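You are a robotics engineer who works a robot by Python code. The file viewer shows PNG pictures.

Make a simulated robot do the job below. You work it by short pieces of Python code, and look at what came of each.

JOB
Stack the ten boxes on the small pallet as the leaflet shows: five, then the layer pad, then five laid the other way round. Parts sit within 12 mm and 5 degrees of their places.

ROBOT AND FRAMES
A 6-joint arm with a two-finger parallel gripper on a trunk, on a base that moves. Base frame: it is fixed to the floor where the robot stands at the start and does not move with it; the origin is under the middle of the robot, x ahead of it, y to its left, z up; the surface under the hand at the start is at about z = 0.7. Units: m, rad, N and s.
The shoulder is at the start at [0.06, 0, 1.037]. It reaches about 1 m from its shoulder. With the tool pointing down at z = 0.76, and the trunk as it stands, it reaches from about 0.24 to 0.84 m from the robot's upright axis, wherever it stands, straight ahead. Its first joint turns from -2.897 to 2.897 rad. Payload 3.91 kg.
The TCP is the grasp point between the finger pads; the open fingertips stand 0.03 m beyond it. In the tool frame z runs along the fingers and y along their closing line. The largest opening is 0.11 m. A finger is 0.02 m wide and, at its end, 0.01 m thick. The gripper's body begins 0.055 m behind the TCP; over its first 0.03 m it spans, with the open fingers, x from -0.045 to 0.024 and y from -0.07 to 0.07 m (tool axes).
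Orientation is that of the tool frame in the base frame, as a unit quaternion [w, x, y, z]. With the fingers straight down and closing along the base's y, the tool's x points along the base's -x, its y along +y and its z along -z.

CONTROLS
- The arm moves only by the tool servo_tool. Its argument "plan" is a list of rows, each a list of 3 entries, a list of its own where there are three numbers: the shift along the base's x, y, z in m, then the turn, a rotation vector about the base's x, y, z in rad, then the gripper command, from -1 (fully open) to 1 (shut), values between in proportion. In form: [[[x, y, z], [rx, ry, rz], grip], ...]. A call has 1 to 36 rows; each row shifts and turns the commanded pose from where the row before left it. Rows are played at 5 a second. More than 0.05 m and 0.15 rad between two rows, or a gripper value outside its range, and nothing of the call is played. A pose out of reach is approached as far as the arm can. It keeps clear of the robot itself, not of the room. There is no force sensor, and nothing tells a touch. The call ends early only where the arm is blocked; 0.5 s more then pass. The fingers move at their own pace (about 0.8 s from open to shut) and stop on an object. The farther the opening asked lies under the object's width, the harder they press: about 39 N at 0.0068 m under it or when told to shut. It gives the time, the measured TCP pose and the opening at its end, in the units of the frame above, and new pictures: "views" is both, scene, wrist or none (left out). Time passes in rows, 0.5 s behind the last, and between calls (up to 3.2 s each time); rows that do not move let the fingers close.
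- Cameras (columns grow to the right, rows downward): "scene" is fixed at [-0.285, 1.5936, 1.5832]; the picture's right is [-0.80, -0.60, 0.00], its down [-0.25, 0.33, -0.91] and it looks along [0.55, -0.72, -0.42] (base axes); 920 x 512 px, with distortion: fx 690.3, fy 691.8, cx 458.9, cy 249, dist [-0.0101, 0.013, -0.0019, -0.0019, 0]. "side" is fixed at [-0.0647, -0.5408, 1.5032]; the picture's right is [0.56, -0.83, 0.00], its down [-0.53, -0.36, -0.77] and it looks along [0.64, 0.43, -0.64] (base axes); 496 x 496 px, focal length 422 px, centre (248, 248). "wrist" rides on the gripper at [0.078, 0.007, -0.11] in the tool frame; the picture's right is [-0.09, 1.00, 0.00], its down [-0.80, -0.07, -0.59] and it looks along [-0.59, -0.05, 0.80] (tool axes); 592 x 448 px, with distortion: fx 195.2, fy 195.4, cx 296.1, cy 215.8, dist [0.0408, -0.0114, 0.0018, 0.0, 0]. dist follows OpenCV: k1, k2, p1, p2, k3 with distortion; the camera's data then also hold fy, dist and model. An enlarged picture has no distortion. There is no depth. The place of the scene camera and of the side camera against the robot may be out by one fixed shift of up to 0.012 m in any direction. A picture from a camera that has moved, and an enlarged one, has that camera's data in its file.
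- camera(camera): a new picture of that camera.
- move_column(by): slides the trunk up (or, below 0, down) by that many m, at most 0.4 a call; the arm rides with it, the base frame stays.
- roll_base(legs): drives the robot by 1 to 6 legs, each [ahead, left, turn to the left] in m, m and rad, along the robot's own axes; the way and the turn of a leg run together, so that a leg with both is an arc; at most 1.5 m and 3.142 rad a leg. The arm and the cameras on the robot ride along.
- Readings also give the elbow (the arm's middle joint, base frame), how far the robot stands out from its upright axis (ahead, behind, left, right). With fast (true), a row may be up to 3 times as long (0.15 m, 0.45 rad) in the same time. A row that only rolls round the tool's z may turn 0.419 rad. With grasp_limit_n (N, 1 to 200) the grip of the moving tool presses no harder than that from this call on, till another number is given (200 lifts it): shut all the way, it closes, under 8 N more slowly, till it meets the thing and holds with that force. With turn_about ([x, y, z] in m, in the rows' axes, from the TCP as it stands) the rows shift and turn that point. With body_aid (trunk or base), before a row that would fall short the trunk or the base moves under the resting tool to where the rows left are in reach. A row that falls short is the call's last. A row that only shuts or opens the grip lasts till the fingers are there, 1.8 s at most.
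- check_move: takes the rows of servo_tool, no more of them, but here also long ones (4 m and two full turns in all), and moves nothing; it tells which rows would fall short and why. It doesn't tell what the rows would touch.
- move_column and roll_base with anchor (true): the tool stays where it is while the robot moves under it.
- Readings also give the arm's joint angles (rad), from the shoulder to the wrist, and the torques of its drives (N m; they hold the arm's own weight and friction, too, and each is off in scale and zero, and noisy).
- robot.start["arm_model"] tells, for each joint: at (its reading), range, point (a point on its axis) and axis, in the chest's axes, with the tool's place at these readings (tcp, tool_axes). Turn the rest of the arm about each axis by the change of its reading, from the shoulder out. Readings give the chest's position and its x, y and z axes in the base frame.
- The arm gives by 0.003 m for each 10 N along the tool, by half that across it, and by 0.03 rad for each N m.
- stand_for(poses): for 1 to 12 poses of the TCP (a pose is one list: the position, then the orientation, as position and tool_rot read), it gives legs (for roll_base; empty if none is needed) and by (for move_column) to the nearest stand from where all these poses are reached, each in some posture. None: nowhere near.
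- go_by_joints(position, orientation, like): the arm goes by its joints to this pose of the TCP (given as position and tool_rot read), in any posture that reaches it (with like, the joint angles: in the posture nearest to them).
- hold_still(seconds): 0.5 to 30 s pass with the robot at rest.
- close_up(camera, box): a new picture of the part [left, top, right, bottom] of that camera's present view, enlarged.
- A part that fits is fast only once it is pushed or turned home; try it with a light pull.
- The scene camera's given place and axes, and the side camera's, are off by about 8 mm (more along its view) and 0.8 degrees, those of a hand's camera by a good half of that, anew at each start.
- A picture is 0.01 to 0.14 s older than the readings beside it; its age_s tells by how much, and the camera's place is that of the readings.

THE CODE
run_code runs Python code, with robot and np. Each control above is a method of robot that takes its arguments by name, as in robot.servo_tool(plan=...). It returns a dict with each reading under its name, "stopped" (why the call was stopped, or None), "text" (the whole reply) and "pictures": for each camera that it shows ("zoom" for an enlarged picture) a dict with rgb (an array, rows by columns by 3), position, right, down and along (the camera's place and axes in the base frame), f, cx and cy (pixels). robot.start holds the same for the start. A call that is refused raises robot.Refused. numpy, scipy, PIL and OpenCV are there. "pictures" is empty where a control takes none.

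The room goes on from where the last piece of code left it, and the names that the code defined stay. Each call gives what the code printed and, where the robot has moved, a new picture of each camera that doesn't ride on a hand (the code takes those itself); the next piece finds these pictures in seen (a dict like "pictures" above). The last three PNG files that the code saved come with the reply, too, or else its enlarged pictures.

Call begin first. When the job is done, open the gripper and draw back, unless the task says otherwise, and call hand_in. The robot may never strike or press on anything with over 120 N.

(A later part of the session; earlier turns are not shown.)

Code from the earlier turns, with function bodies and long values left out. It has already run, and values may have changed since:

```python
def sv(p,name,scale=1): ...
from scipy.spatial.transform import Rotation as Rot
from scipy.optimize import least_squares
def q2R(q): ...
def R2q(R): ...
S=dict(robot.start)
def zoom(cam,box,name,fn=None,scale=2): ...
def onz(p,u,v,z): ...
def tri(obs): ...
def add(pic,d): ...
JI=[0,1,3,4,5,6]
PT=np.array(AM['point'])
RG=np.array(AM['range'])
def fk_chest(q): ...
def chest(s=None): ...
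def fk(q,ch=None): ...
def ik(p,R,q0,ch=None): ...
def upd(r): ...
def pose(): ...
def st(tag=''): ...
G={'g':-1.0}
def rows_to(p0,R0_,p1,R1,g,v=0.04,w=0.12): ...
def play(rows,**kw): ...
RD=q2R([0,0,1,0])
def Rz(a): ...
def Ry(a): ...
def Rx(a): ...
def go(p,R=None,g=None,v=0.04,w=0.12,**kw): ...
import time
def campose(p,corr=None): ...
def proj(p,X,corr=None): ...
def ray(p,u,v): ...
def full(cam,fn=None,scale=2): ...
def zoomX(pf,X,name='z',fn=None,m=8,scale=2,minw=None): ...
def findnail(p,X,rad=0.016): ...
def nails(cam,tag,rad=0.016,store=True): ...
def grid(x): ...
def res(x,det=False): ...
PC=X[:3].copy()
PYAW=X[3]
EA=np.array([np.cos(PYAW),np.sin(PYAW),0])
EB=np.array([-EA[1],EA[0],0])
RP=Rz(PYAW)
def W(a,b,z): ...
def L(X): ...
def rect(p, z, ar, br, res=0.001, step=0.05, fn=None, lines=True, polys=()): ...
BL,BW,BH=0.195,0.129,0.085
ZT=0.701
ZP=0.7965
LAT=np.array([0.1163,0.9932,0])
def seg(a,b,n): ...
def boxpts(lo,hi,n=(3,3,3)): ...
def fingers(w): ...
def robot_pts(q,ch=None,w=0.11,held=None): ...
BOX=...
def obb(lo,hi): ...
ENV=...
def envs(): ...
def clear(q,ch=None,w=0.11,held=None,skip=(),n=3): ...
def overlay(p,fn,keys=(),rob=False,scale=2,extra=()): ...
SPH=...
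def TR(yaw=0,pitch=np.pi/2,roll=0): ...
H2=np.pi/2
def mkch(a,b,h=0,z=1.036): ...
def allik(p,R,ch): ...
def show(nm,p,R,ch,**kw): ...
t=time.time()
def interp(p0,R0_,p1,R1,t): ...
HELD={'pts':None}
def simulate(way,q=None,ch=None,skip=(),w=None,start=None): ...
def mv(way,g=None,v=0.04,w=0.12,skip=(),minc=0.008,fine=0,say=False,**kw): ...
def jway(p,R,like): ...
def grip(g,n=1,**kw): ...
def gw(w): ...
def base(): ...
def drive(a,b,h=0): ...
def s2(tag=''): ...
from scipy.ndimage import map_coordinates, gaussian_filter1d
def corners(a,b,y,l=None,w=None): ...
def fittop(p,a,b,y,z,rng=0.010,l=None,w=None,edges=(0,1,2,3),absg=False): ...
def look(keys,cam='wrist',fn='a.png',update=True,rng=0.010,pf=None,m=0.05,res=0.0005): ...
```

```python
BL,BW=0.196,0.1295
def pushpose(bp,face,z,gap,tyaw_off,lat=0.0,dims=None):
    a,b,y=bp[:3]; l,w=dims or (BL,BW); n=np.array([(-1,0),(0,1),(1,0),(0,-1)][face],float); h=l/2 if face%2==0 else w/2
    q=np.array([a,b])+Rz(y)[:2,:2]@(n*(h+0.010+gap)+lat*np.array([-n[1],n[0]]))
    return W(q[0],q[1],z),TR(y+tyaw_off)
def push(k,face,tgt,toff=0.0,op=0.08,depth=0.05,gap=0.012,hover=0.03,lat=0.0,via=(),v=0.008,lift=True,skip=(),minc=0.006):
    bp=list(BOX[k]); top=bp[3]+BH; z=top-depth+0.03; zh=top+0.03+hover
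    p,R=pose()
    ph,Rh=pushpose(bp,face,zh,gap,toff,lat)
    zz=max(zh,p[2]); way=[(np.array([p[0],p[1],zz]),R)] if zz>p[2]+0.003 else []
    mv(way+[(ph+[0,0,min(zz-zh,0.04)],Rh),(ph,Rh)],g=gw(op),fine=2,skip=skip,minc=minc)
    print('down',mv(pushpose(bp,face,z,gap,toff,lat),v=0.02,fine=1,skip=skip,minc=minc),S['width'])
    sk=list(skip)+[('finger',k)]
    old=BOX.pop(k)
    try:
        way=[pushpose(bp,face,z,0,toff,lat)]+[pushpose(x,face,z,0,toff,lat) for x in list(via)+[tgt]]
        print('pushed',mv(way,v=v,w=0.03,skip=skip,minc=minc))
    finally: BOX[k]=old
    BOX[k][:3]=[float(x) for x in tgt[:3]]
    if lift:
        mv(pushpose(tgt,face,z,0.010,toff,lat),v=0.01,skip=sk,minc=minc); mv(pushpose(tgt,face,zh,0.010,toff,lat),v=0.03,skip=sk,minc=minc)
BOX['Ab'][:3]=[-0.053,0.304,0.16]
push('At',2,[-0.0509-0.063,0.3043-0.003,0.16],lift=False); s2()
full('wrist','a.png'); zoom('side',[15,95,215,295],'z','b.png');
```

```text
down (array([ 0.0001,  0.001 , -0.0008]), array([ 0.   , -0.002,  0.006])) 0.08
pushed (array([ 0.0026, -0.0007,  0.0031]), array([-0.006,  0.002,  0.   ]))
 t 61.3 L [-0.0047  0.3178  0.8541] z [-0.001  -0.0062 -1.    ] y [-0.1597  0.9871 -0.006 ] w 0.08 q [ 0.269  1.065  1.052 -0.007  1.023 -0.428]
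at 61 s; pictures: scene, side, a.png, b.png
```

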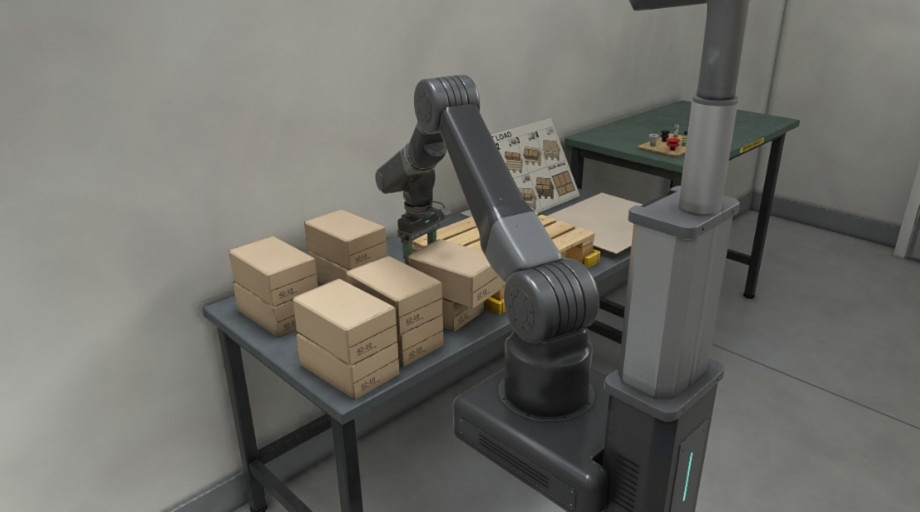

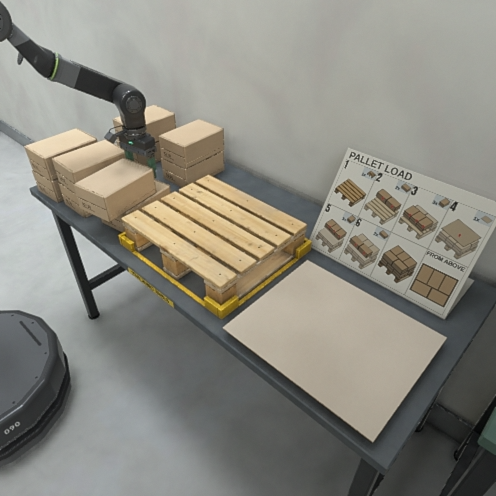

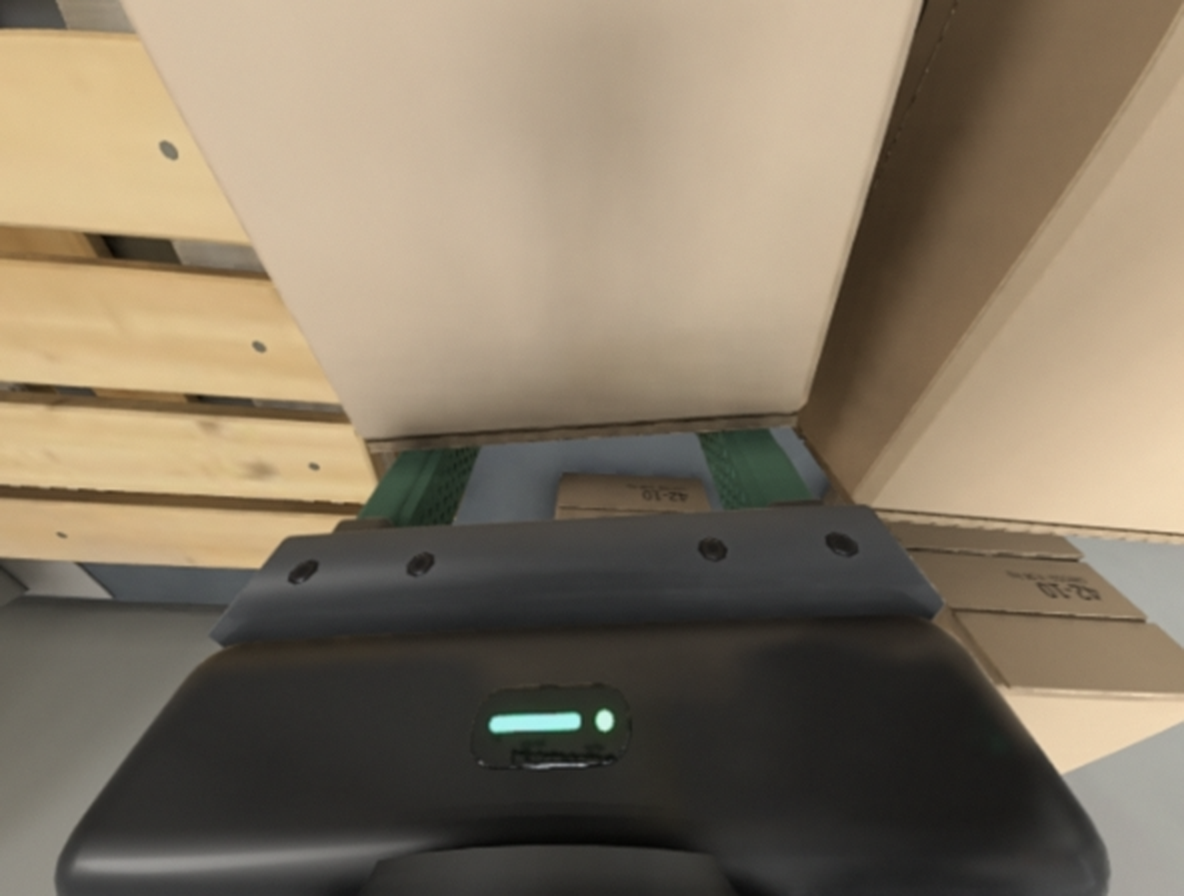

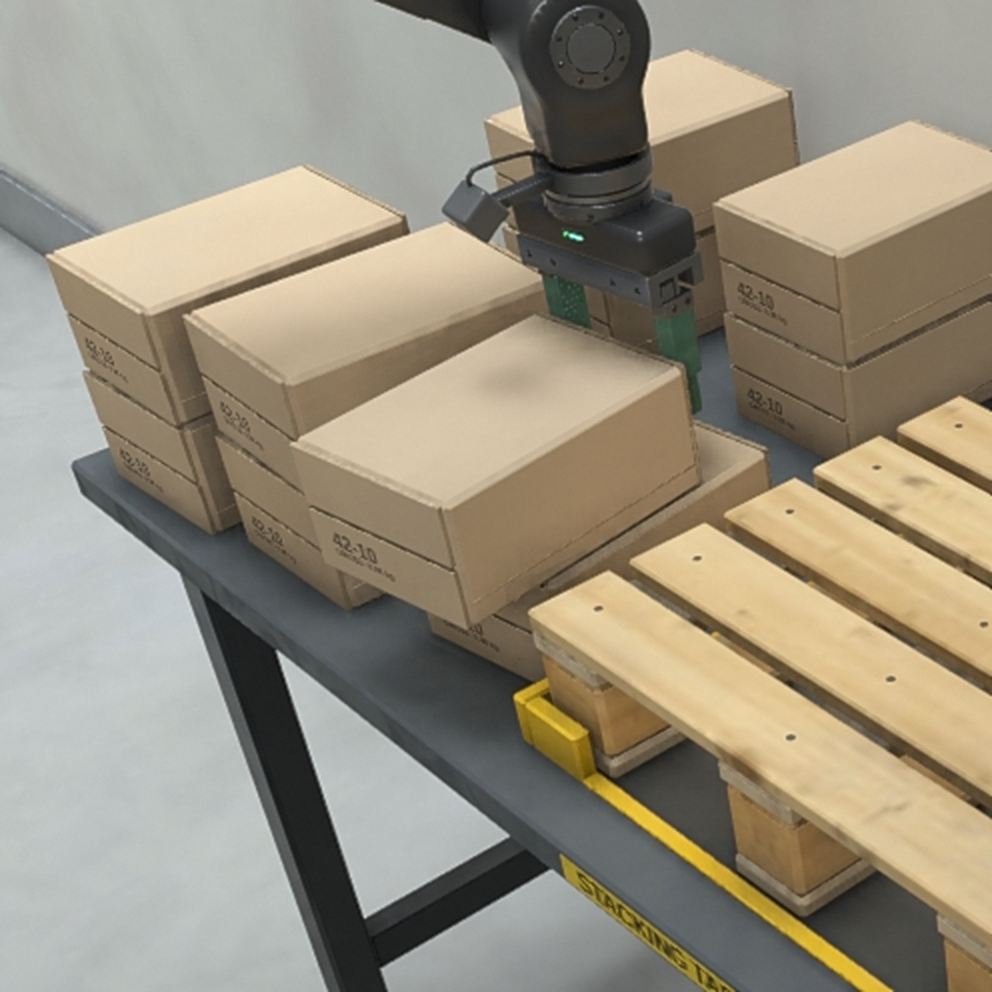

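```python
mv(pushpose(BOX['At'],2,0.853,0.012,0),v=0.01,skip=[('finger','At')]); mv(pushpose(BOX['At'],2,0.95,0.012,0),skip=[('finger','At')])
mv((W(-0.12,0.30,1.08),TR()),g=-1)
look(['At'],'wrist','a.png'); look(['At'],'side',None,update=False)
INS=0.048
def grippose(bp,back=0.0,dz=0.0,roll=H2,ins=None,end=0):
    a,b,y,z=bp; y=y+end*np.pi; ins=ins or INS
    d=BL/2-ins+0.03+back
    return W(a-d*np.cos(y),b-d*np.sin(y),z+BH/2+dz),TR(y,0,roll)
for roll in(H2,-H2):
    for back in(0,0.075): show(f'{roll:.1f} {back}',*grippose(BOX['At'],back,roll=roll),chest())
```

```text
wrist At [-0.113   0.3004  0.1548] deg 8.9 d [ 0.0009 -0.0009 -0.0052] [(12, 0.1), (13, -0.3), (10, 0.3), (10, -0.6)]
side At [-0.1121  0.2973  0.1653] deg 9.5 d [ 0.0009 -0.0032  0.0104] [(13, 0.3), (13, 2.2), (12, 0.3), (13, 0.6)]
   1.6 0 [ 1.03  1.29  1.67  1.96  1.5  -1.4 ] [(('finger', 'Ab'), 0.0118), (('finger', 'At'), 0.0125)]
   1.6 0 [ 0.86  1.34  1.96 -1.02 -1.65  1.44] [(('finger', 'Ab'), 0.0118), (('finger', 'At'), 0.0125)]
   1.6 0.075 [ 1.2   1.3   1.72  1.78  1.55 -1.45] [(('finger', 'At'), 0.0298), (('finger', 'table'), 0.063)]
   1.6 0.075 [ 1.1   1.35  2.04 -1.27 -1.65  1.33] [(('finger', 'At'), 0.0298), (('finger', 'table'), 0.063)]
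   -1.6 0 [ 0.86  1.34  1.96 -1.02 -1.65 -1.7 ] [(('finger', 'Ab'), 0.0118), (('finger', 'At'), 0.0125)]
   -1.6 0 [1.03 1.29 1.66 1.96 1.5  1.74] [(('finger', 'Ab'), 0.0118), (('finger', 'At'), 0.0125)]
   -1.6 0.075 [ 1.1   1.35  2.04 -1.27 -1.65 -1.81] [(('finger', 'At'), 0.0298), (('finger', 'table'), 0.063)]
   -1.6 0.075 [1.2  1.3  1.72 1.78 1.55 1.69] [(('finger', 'At'), 0.0298), (('finger', 'table'), 0.063)]
at 64 s; pictures: scene, side, a.png
```

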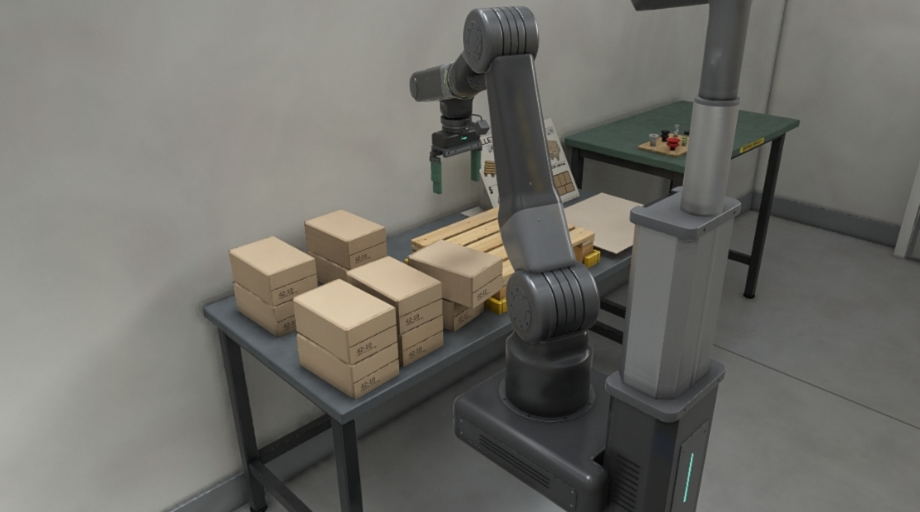

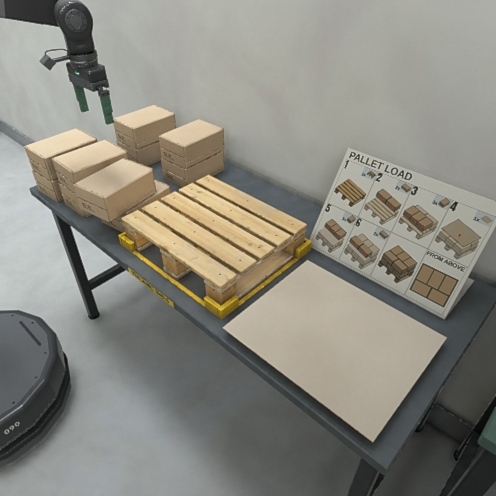

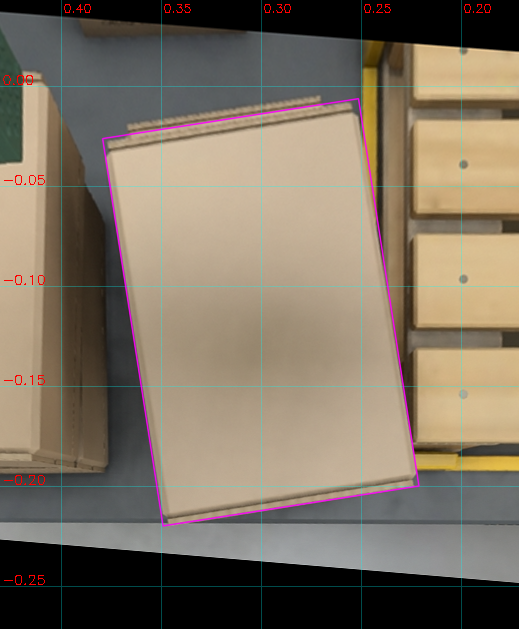

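```python
BOX['At'][:3]=[-0.1128,0.2995,0.16]
LK=np.array([1.2,1.0,0,1.8,1.8,1.55,-1.45])
way=jway(*grippose(BOX['At'],0.075,0.17),LK)
print(mv(way,v=0.045,w=0.14,say=True,minc=0.03)); s2()
print(mv(grippose(BOX['At'],0.075,0),fine=2,minc=0.02)); s2()
full('wrist','a.png'); zoom('side',[0,95,230,325],'z','b.png');
```

```text
{'q': array([ 1.1999,  0.8014,  0.    ,  1.8739,  1.7597,  1.4767, -1.1139]), 'err': np.float64(0.0), 'jump': np.float64(0.05), 'lim': np.float64(0.53), 'cl': [(('finger', 'At'), 0.0331), (('body', 'At'), 0.0784), (('finger', 'Bt'), 0.0889)]}
(array([0.0017, 0.0008, 0.0002]), array([ 0.   , -0.008,  0.002]))
 t 69.0 L [-0.2641  0.2756  0.9987] z [0.9868 0.1617 0.008 ] y [-0.0079 -0.0013  1.    ] w 0.1099 q [ 1.196  0.805  1.873  1.765  1.482 -1.121]
(array([-0.0011,  0.0006, -0.001 ]), array([ 0.012,  0.   , -0.006]))
 t 71.6 L [-0.2669  0.2754  0.8275] z [ 0.9881  0.1538 -0.    ] y [ 0.0019 -0.0119  0.9999] w 0.1099 q [ 1.204  1.297  1.719  1.78   1.545 -1.44 ]
at 72 s; pictures: scene, side, a.png, b.png
```

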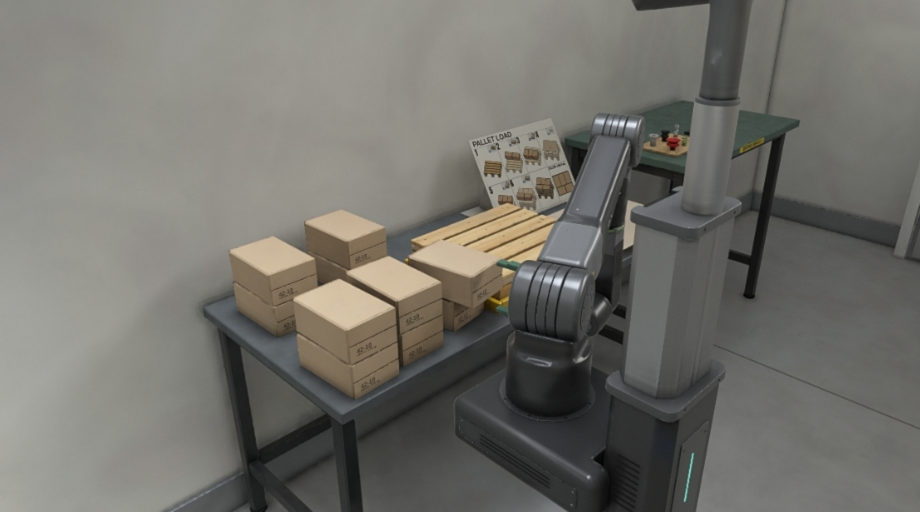

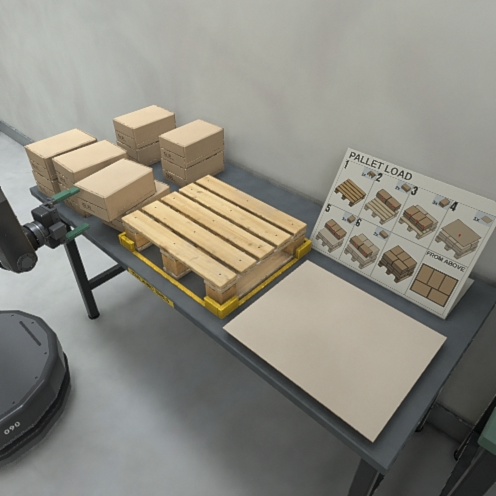

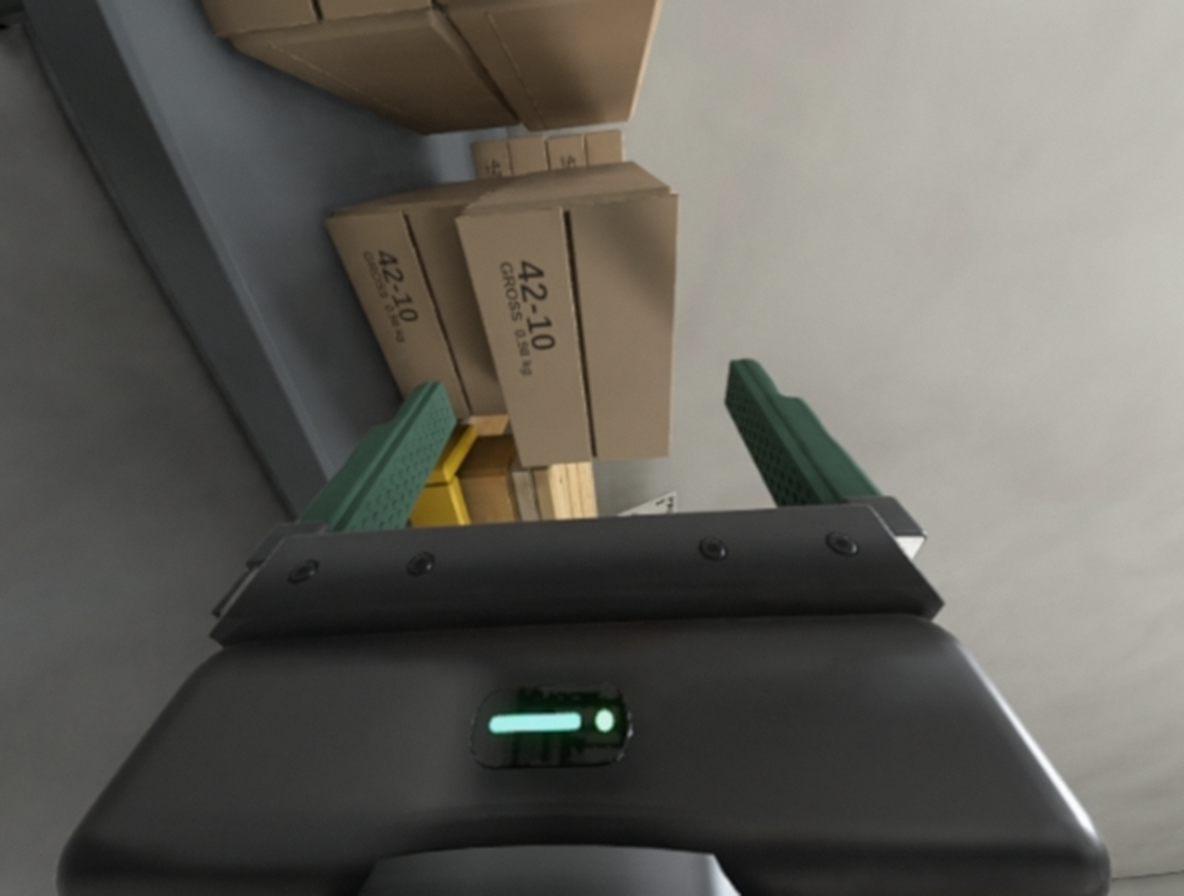

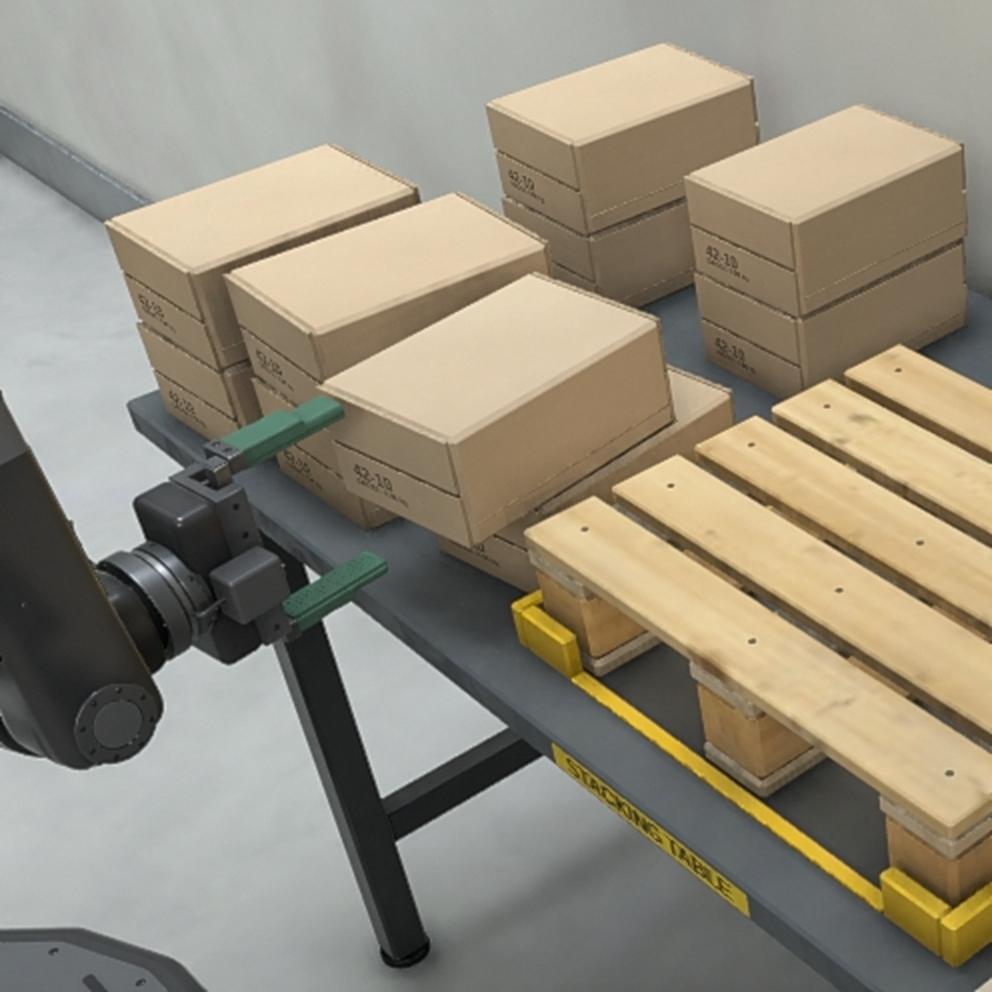

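```python
pf=full('wrist'); p=zoom('wrist',[130,50,390,247],'z'); overlay(p,'a.png',['At','Ab','table'])
```

```text
at 72 s; pictures: a.png
```

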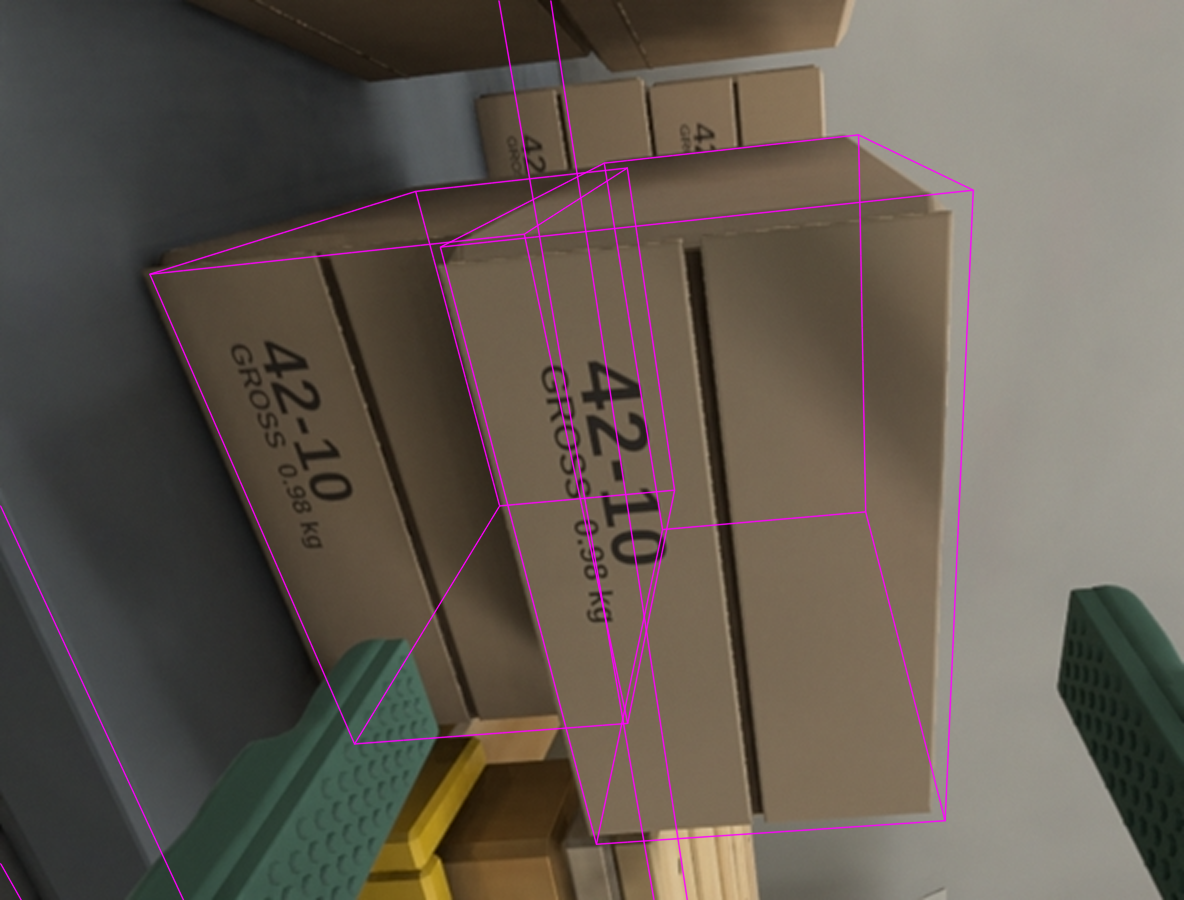

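```python
print(mv(grippose(BOX['At'],0,-0.001),v=0.015,fine=1,minc=0.005)); s2()
print(grip(1)); s2(); print(S['joint torques'])
pg,Rg=pose(); bp=BOX.pop('At')
def sethold(bp,pg,Rg):
    a,b,y,z=bp; V=boxpts([-BL/2,-BW/2,0],[BL/2,BW/2,BH],(6,4,2))@Rz(y).T+[a,b,z]
    HELD['pts']=(np.array([W(*v) for v in V])-pg)@Rg
    HELD['c']=(W(a,b,z+BH/2)-pg)@Rg; HELD['R']=Rg.T@Rz(PYAW+y)
sethold(bp,pg,Rg)
print(mv((pg+[0,0,0.03],Rg),v=0.008,skip=[('held','Ab')],minc=0.005)); s2(); print(S['joint torques'])
def heldobb():
    p,R=pose(); return (L(p+R@HELD['c']),RP.T@R@HELD['R'],np.array([BL,BW,BH])/2)
overlay(zoom('side',[0,110,180,290],'z'),'b.png',extra=[heldobb()]); full('wrist','a.png');
```

```text
(array([-0.0006, -0.0009, -0.0007]), array([-0.008, -0.002,  0.004]))
 t 74.3 L [-0.1924  0.2858  0.8268] z [0.9865 0.1637 0.002 ] y [-0.0033  0.0076  1.    ] w 0.1099 q [ 1.031  1.295  1.656  1.939  1.503 -1.401]
0.0834
 t 75.6 L [-0.1926  0.286   0.8264] z [0.9862 0.1657 0.002 ] y [-0.0029  0.0056  1.    ] w 0.0834 q [ 1.031  1.295  1.656  1.939  1.504 -1.4  ]
[-1.67, -22.83, -0.55, -0.63, 0.37, 1.56, -0.06]
(array([-0.002 ,  0.0036,  0.0011]), array([0.008, 0.   , 0.   ]))
 t 77.6 L [-0.1946  0.2896  0.8575] z [0.9862 0.1657 0.002 ] y [-0.0017 -0.0023  1.    ] w 0.0835 q [ 1.03   1.216  1.705  1.939  1.494 -1.367]
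[-0.68, -26.64, -0.79, -1.49, 0.83, 3.81, -0.14]
at 78 s; pictures: scene, side, b.png, a.png
```

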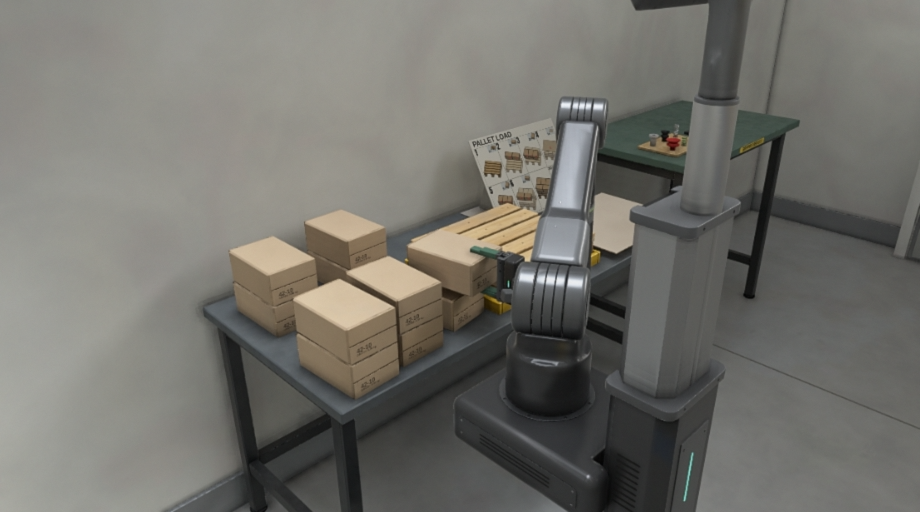

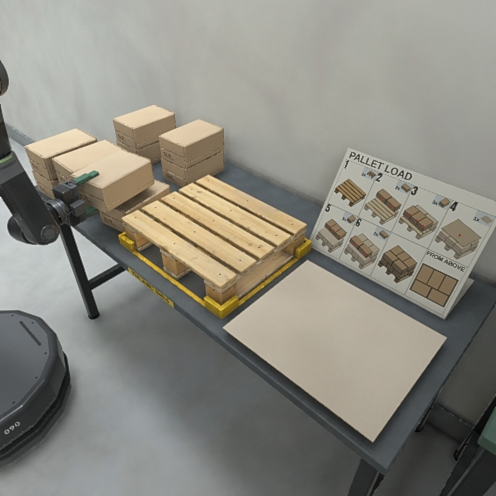

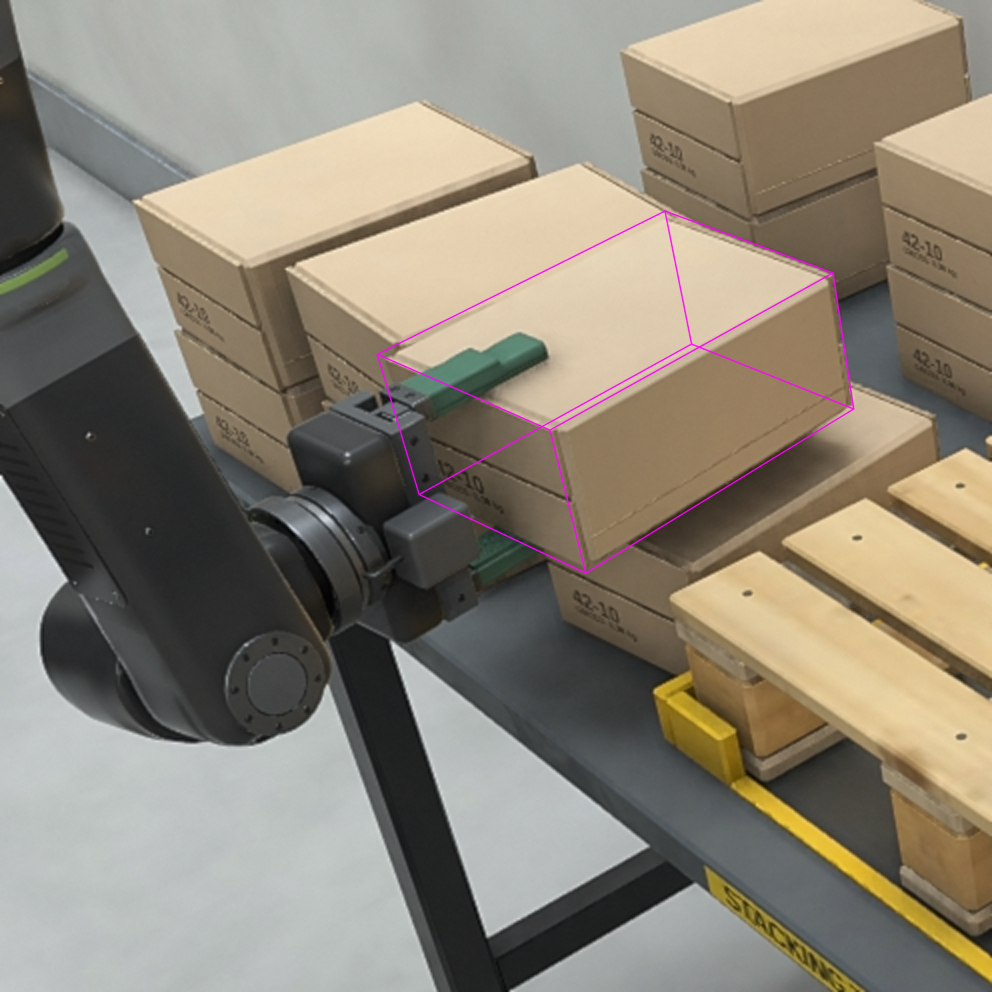

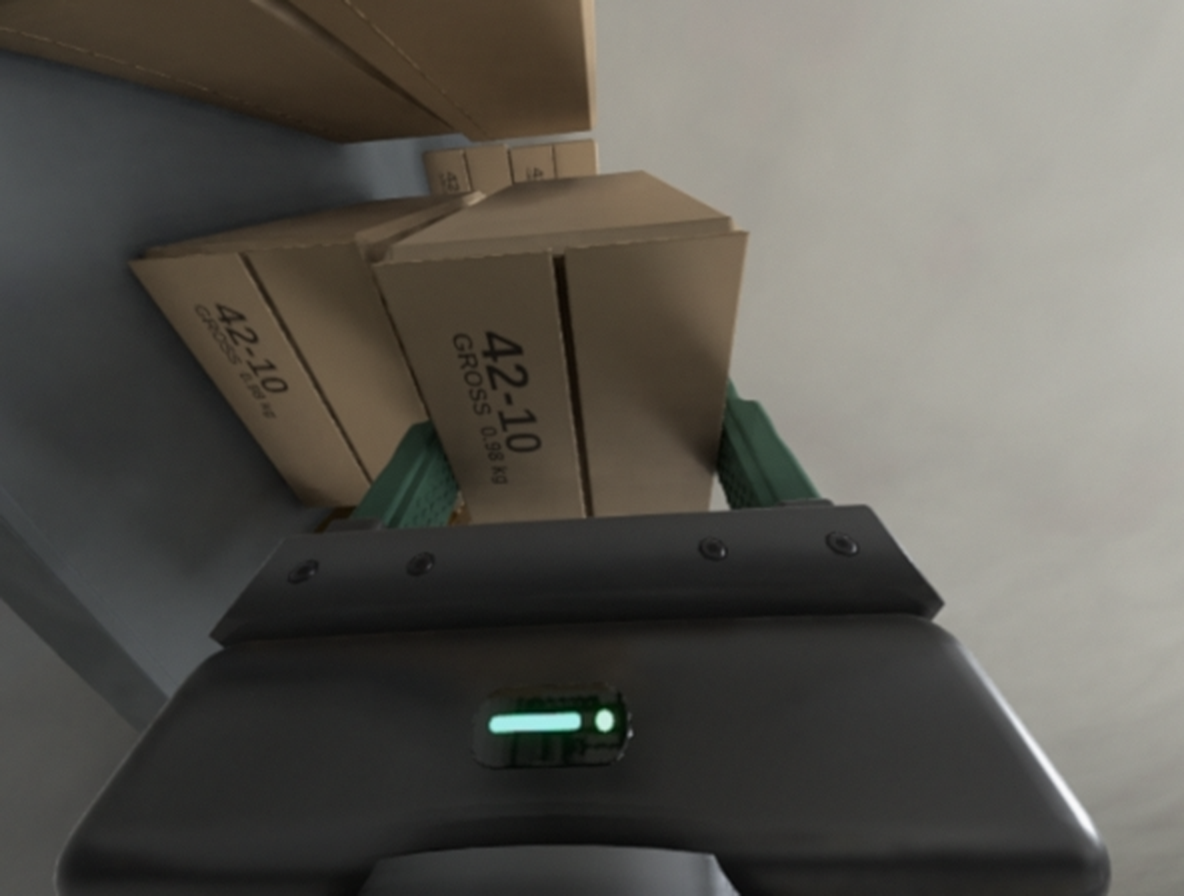

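```python
def toolfor(bp,dz=0.0):
    a,b,y,z=bp; R=Rz(PYAW+y)@HELD['R'].T
    return W(a,b,z+BH/2+dz)-R@HELD['c'],R
p,R=pose(); print(mv((p+[0,0,0.15],R),v=0.025,skip=[('held','Ab')],minc=0.004))
drive(-0.58,-0.15,0); s2()
tg=[0.0987,-0.1605,H2,ZP]
for b in[(-0.56,-0.4),(-0.56,-0.5)]:
    print(b); show('pl',*toolfor(tg),mkch(*b),held=HELD['pts'],skip=[('held','pallet')])
full('wrist','a.png');
```

```text
(array([ 0.0037, -0.0025,  0.0002]), array([0., 0., 0.]))
base [-0.5753 -0.159   0.0185] odo [0.1047, 0.0105, -0.14]
 t 83.3 L [-0.1012 -0.4093  1.0087] z [0.9834 0.1814 0.    ] y [0. 0. 1.] w 0.0835 q [ 1.019  0.787  1.815  1.909  1.379 -1.066]
(-0.56, -0.4)
   pl [ 0.07  1.39  0.92  1.52  1.63 -0.74] [(('finger', 'pallet'), 0.0088), (('finger', 'brack'), 0.0349)]
   pl [ 0.09  1.43  1.21 -1.65 -1.62  2.06] [(('finger', 'pallet'), 0.0088), (('fore', 'pad'), 0.0317)]
(-0.56, -0.5)
   pl [-0.08  1.39  0.92  1.62  1.52 -0.74] [(('finger', 'pallet'), 0.0088), (('finger', 'brack'), 0.0349)]
   pl [-0.1   1.43  1.21 -1.49 -1.53  2.06] [(('finger', 'pallet'), 0.0088), (('fore', 'pad'), 0.0315)]
at 83 s; pictures: scene, side, a.png
```

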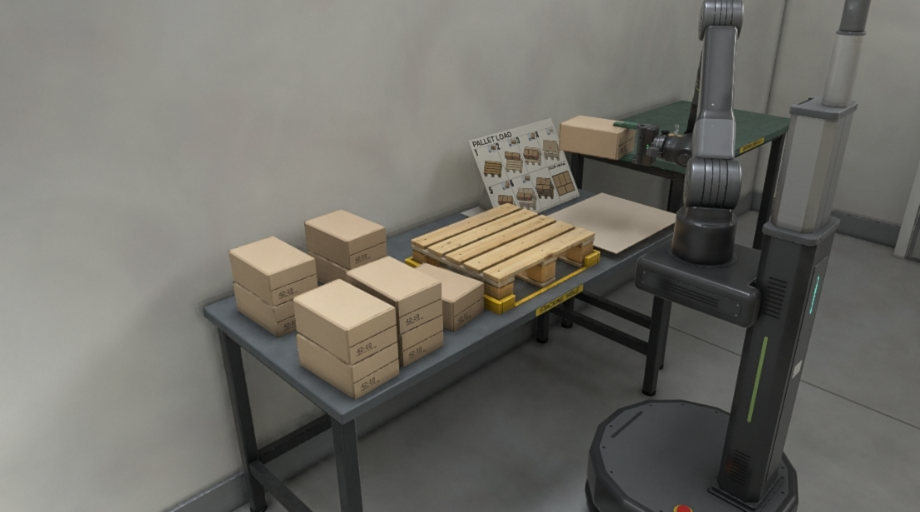

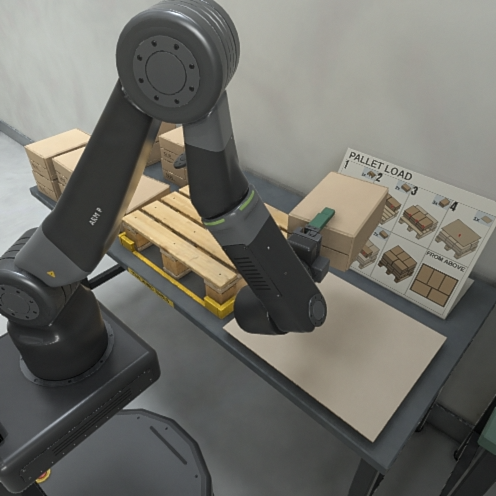

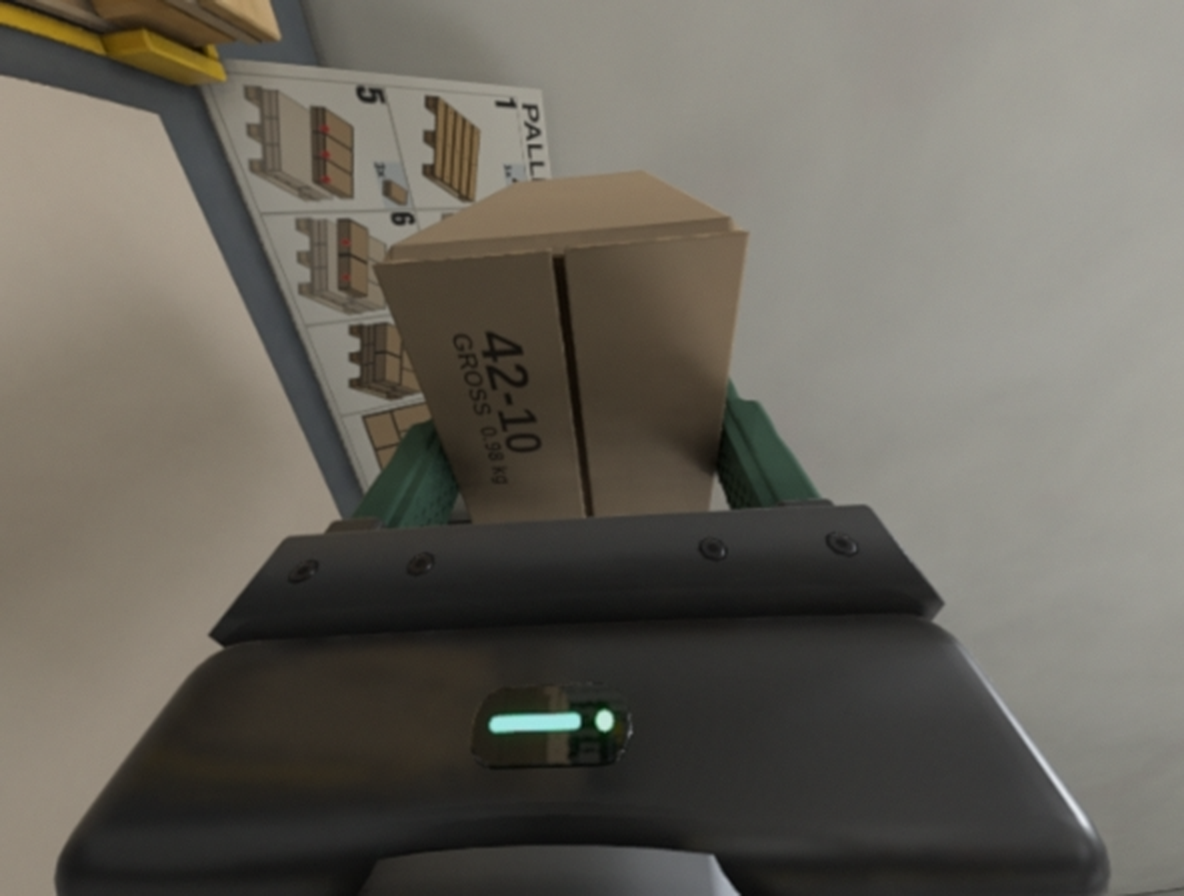

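```python
def sethold(bp,pg,Rg):
    a,b,y,z=bp; c=(W(a,b,z+BH/2)-pg)@Rg; c[1]=0
    ex=Rg.T@Rz(PYAW+y)[:,0]; ex[1]=0; ex/=np.linalg.norm(ex); ez=np.array([0,np.sign(Rg[2,1]),0.]); HR=np.c_[ex,np.cross(ez,ex),ez]
    HELD['c']=c; HELD['R']=HR; HELD['pts']=c+boxpts([-BL/2,-BW/2,-BH/2],[BL/2,BW/2,BH/2],(6,4,2))@HR.T
sethold(bp,pg,Rg); print(HELD['c'],HELD['R'])
print(mv(toolfor([0.03,0.05,H2,0.96]),v=0.03,w=0.08,say=True,minc=0.02))
drive(-0.56,-0.40,0)
print(mv([toolfor(tg,0.08),toolfor(tg,0.02)],v=0.02,w=0.08,fine=2,say=True)); s2(); print(S['joint torques'])
overlay(zoom('scene',[430,140,700,290],'z'),'b.png',['pallet'],extra=[heldobb()],scale=1.5); overlay(full('wrist'),'a.png',['pallet'],extra=[heldobb()])
```

```text
[0.0001 0.     0.081 ] [[-0.0064  1.      0.    ]
 [ 0.     -0.      1.    ]
 [ 1.      0.0064  0.    ]]
{'q': array([ 0.1506,  0.9993,  0.    ,  1.2144,  1.4865,  1.6808, -0.6478]), 'err': np.float64(0.0), 'jump': np.float64(0.07), 'lim': np.float64(0.33), 'cl': [(('body', 'pallet'), 0.136), (('wrist', 'pallet'), 0.141), (('finger', 'pallet'), 0.1482)]}
(array([ 0.0001, -0.002 ,  0.0001]), array([-0.009, -0.005, -0.001]))
base [-0.5595 -0.4011  0.0217] odo [0.0794, -0.2318, -0.132]
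{'q': array([ 0.0939,  1.34  ,  0.    ,  0.9467,  1.5192,  1.6301, -0.719 ]), 'err': np.float64(0.0), 'jump': np.float64(0.05), 'lim': np.float64(0.33), 'cl': [(('finger', 'pallet'), 0.014), (('held', 'pallet'), 0.02), (('body', 'pad'), 0.061)]}
(array([-0.001 , -0.0008, -0.0007]), array([-0.005, -0.004,  0.006]))
 t 93.8 L [ 0.0983 -0.2423  0.8583] z [-0.0127  0.9999 -0.0039] y [-0.0046  0.0039  1.    ] w 0.0835 q [ 0.093  1.335  0.955  1.513  1.632 -0.73 ]
[-1.24, -33.09, -0.75, -7.26, 2.56, 2.63, -0.1]
at 94 s; pictures: scene, side, b.png, a.png
```

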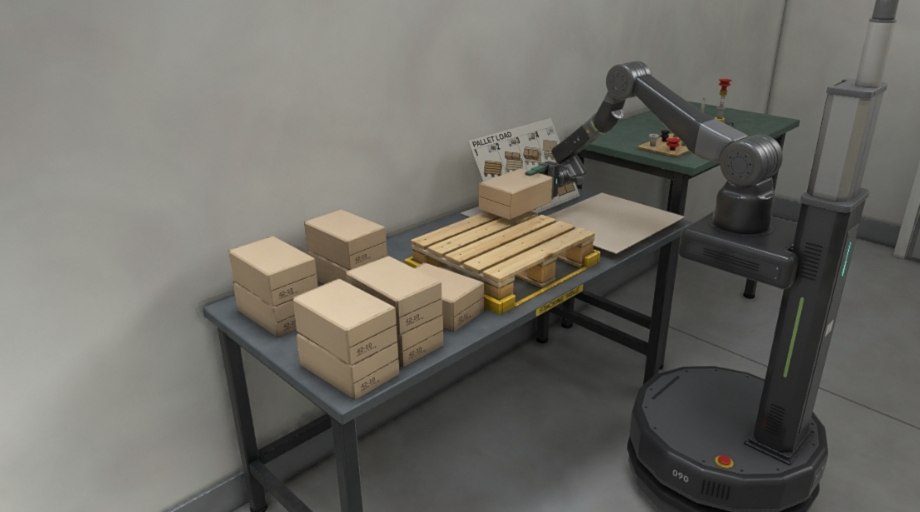

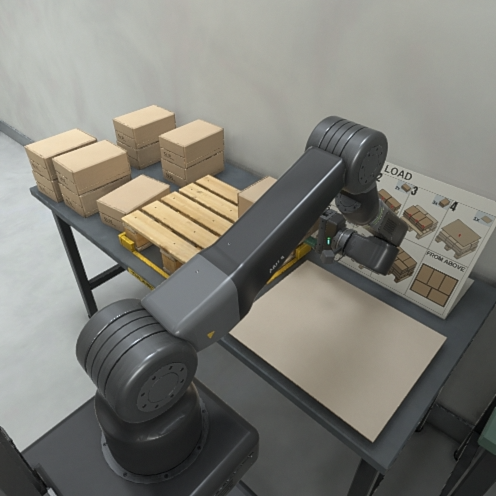

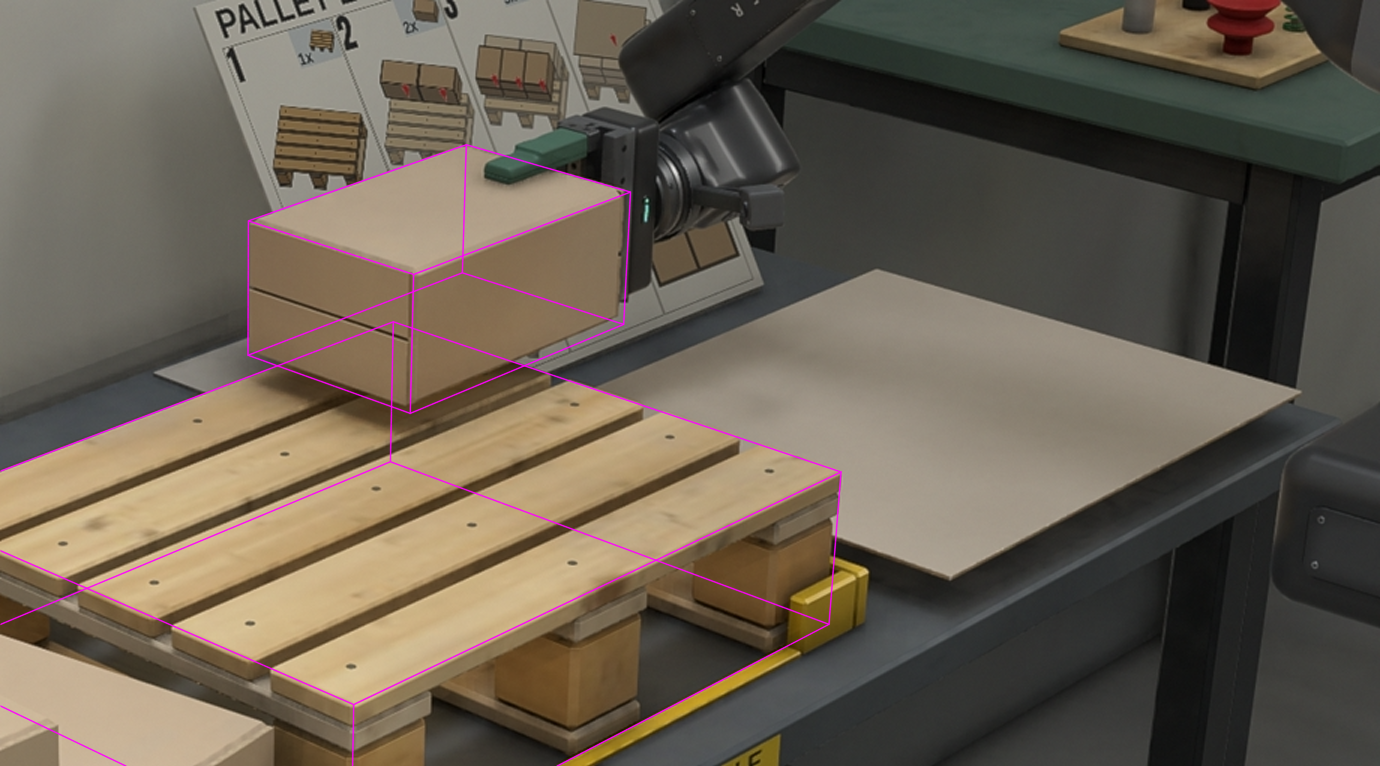

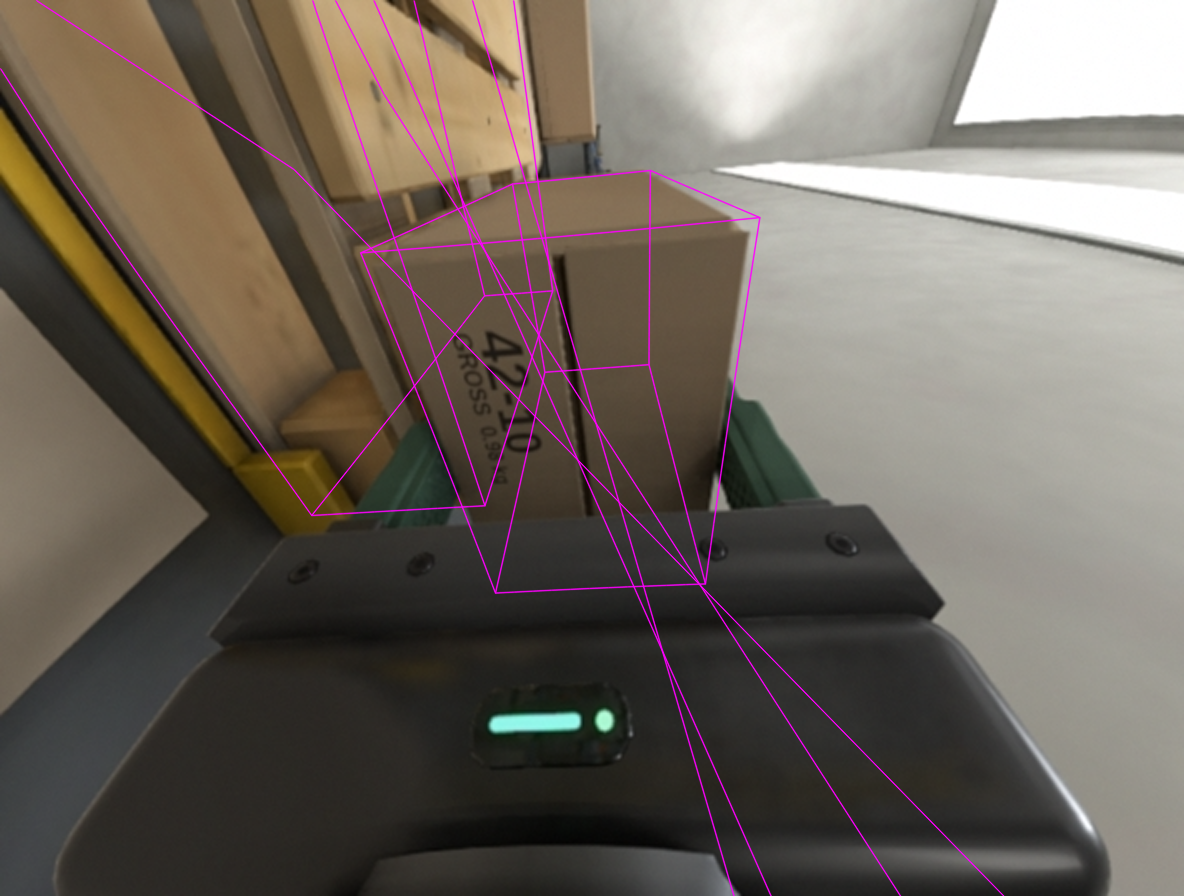

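```python
def setdown(tg,sup,z0=0.006,zmin=-0.004):
    sk=[('held',s) for s in sup]
    print(mv(toolfor(tg,z0),v=0.007,fine=2,skip=sk,minc=0.003))
    t0=np.array(S['joint torques']); pt,Rt=toolfor(tg)
    for i in range(int(round((z0-zmin)/0.002))):
        p,R=pose(); d=np.clip(pt-p,-0.001,0.001); d[2]=-0.002
        play([[d.tolist(),[0,0,0],1.0]]); dt=np.array(S['joint torques'])-t0; p,R=pose()
        wr=np.linalg.norm(dt[4:6]); print('dz',round(p[2]-pt[2],4),'dt',dt[JI],'wr',round(wr,2))
        if wr>1.6: break
setdown(tg,['pallet']); s2()
overlay(zoom('scene',[450,160,610,250],'z'),'b.png',[],scale=1.5)
```

```text
(array([ 0.    , -0.0002,  0.    ]), array([-0.006, -0.005, -0.004]))
dz 0.0047 dt [-0.1  -0.66 -0.18  0.19 -0.11 -0.07] wr 0.22
dz 0.0028 dt [ 0.17 -1.45  0.08  0.12  0.06 -0.07] wr 0.13
dz 0.0012 dt [-0.16 -0.64  0.69  0.   -0.01 -0.09] wr 0.01
dz -0.0014 dt [-0.28 -0.23 -0.1  -0.37 -0.39 -0.04] wr 0.54
dz -0.0017 dt [ 1.33  2.4   0.5  -0.88 -1.33 -0.11] wr 1.59
 t 98.5 L [ 0.0993 -0.2411  0.8373] z [-0.0041  1.      0.0057] y [-0.001  -0.0058  1.    ] w 0.0835 q [ 0.093  1.384  0.927  1.525  1.632 -0.749]
at 98 s; pictures: scene, side, b.png
```

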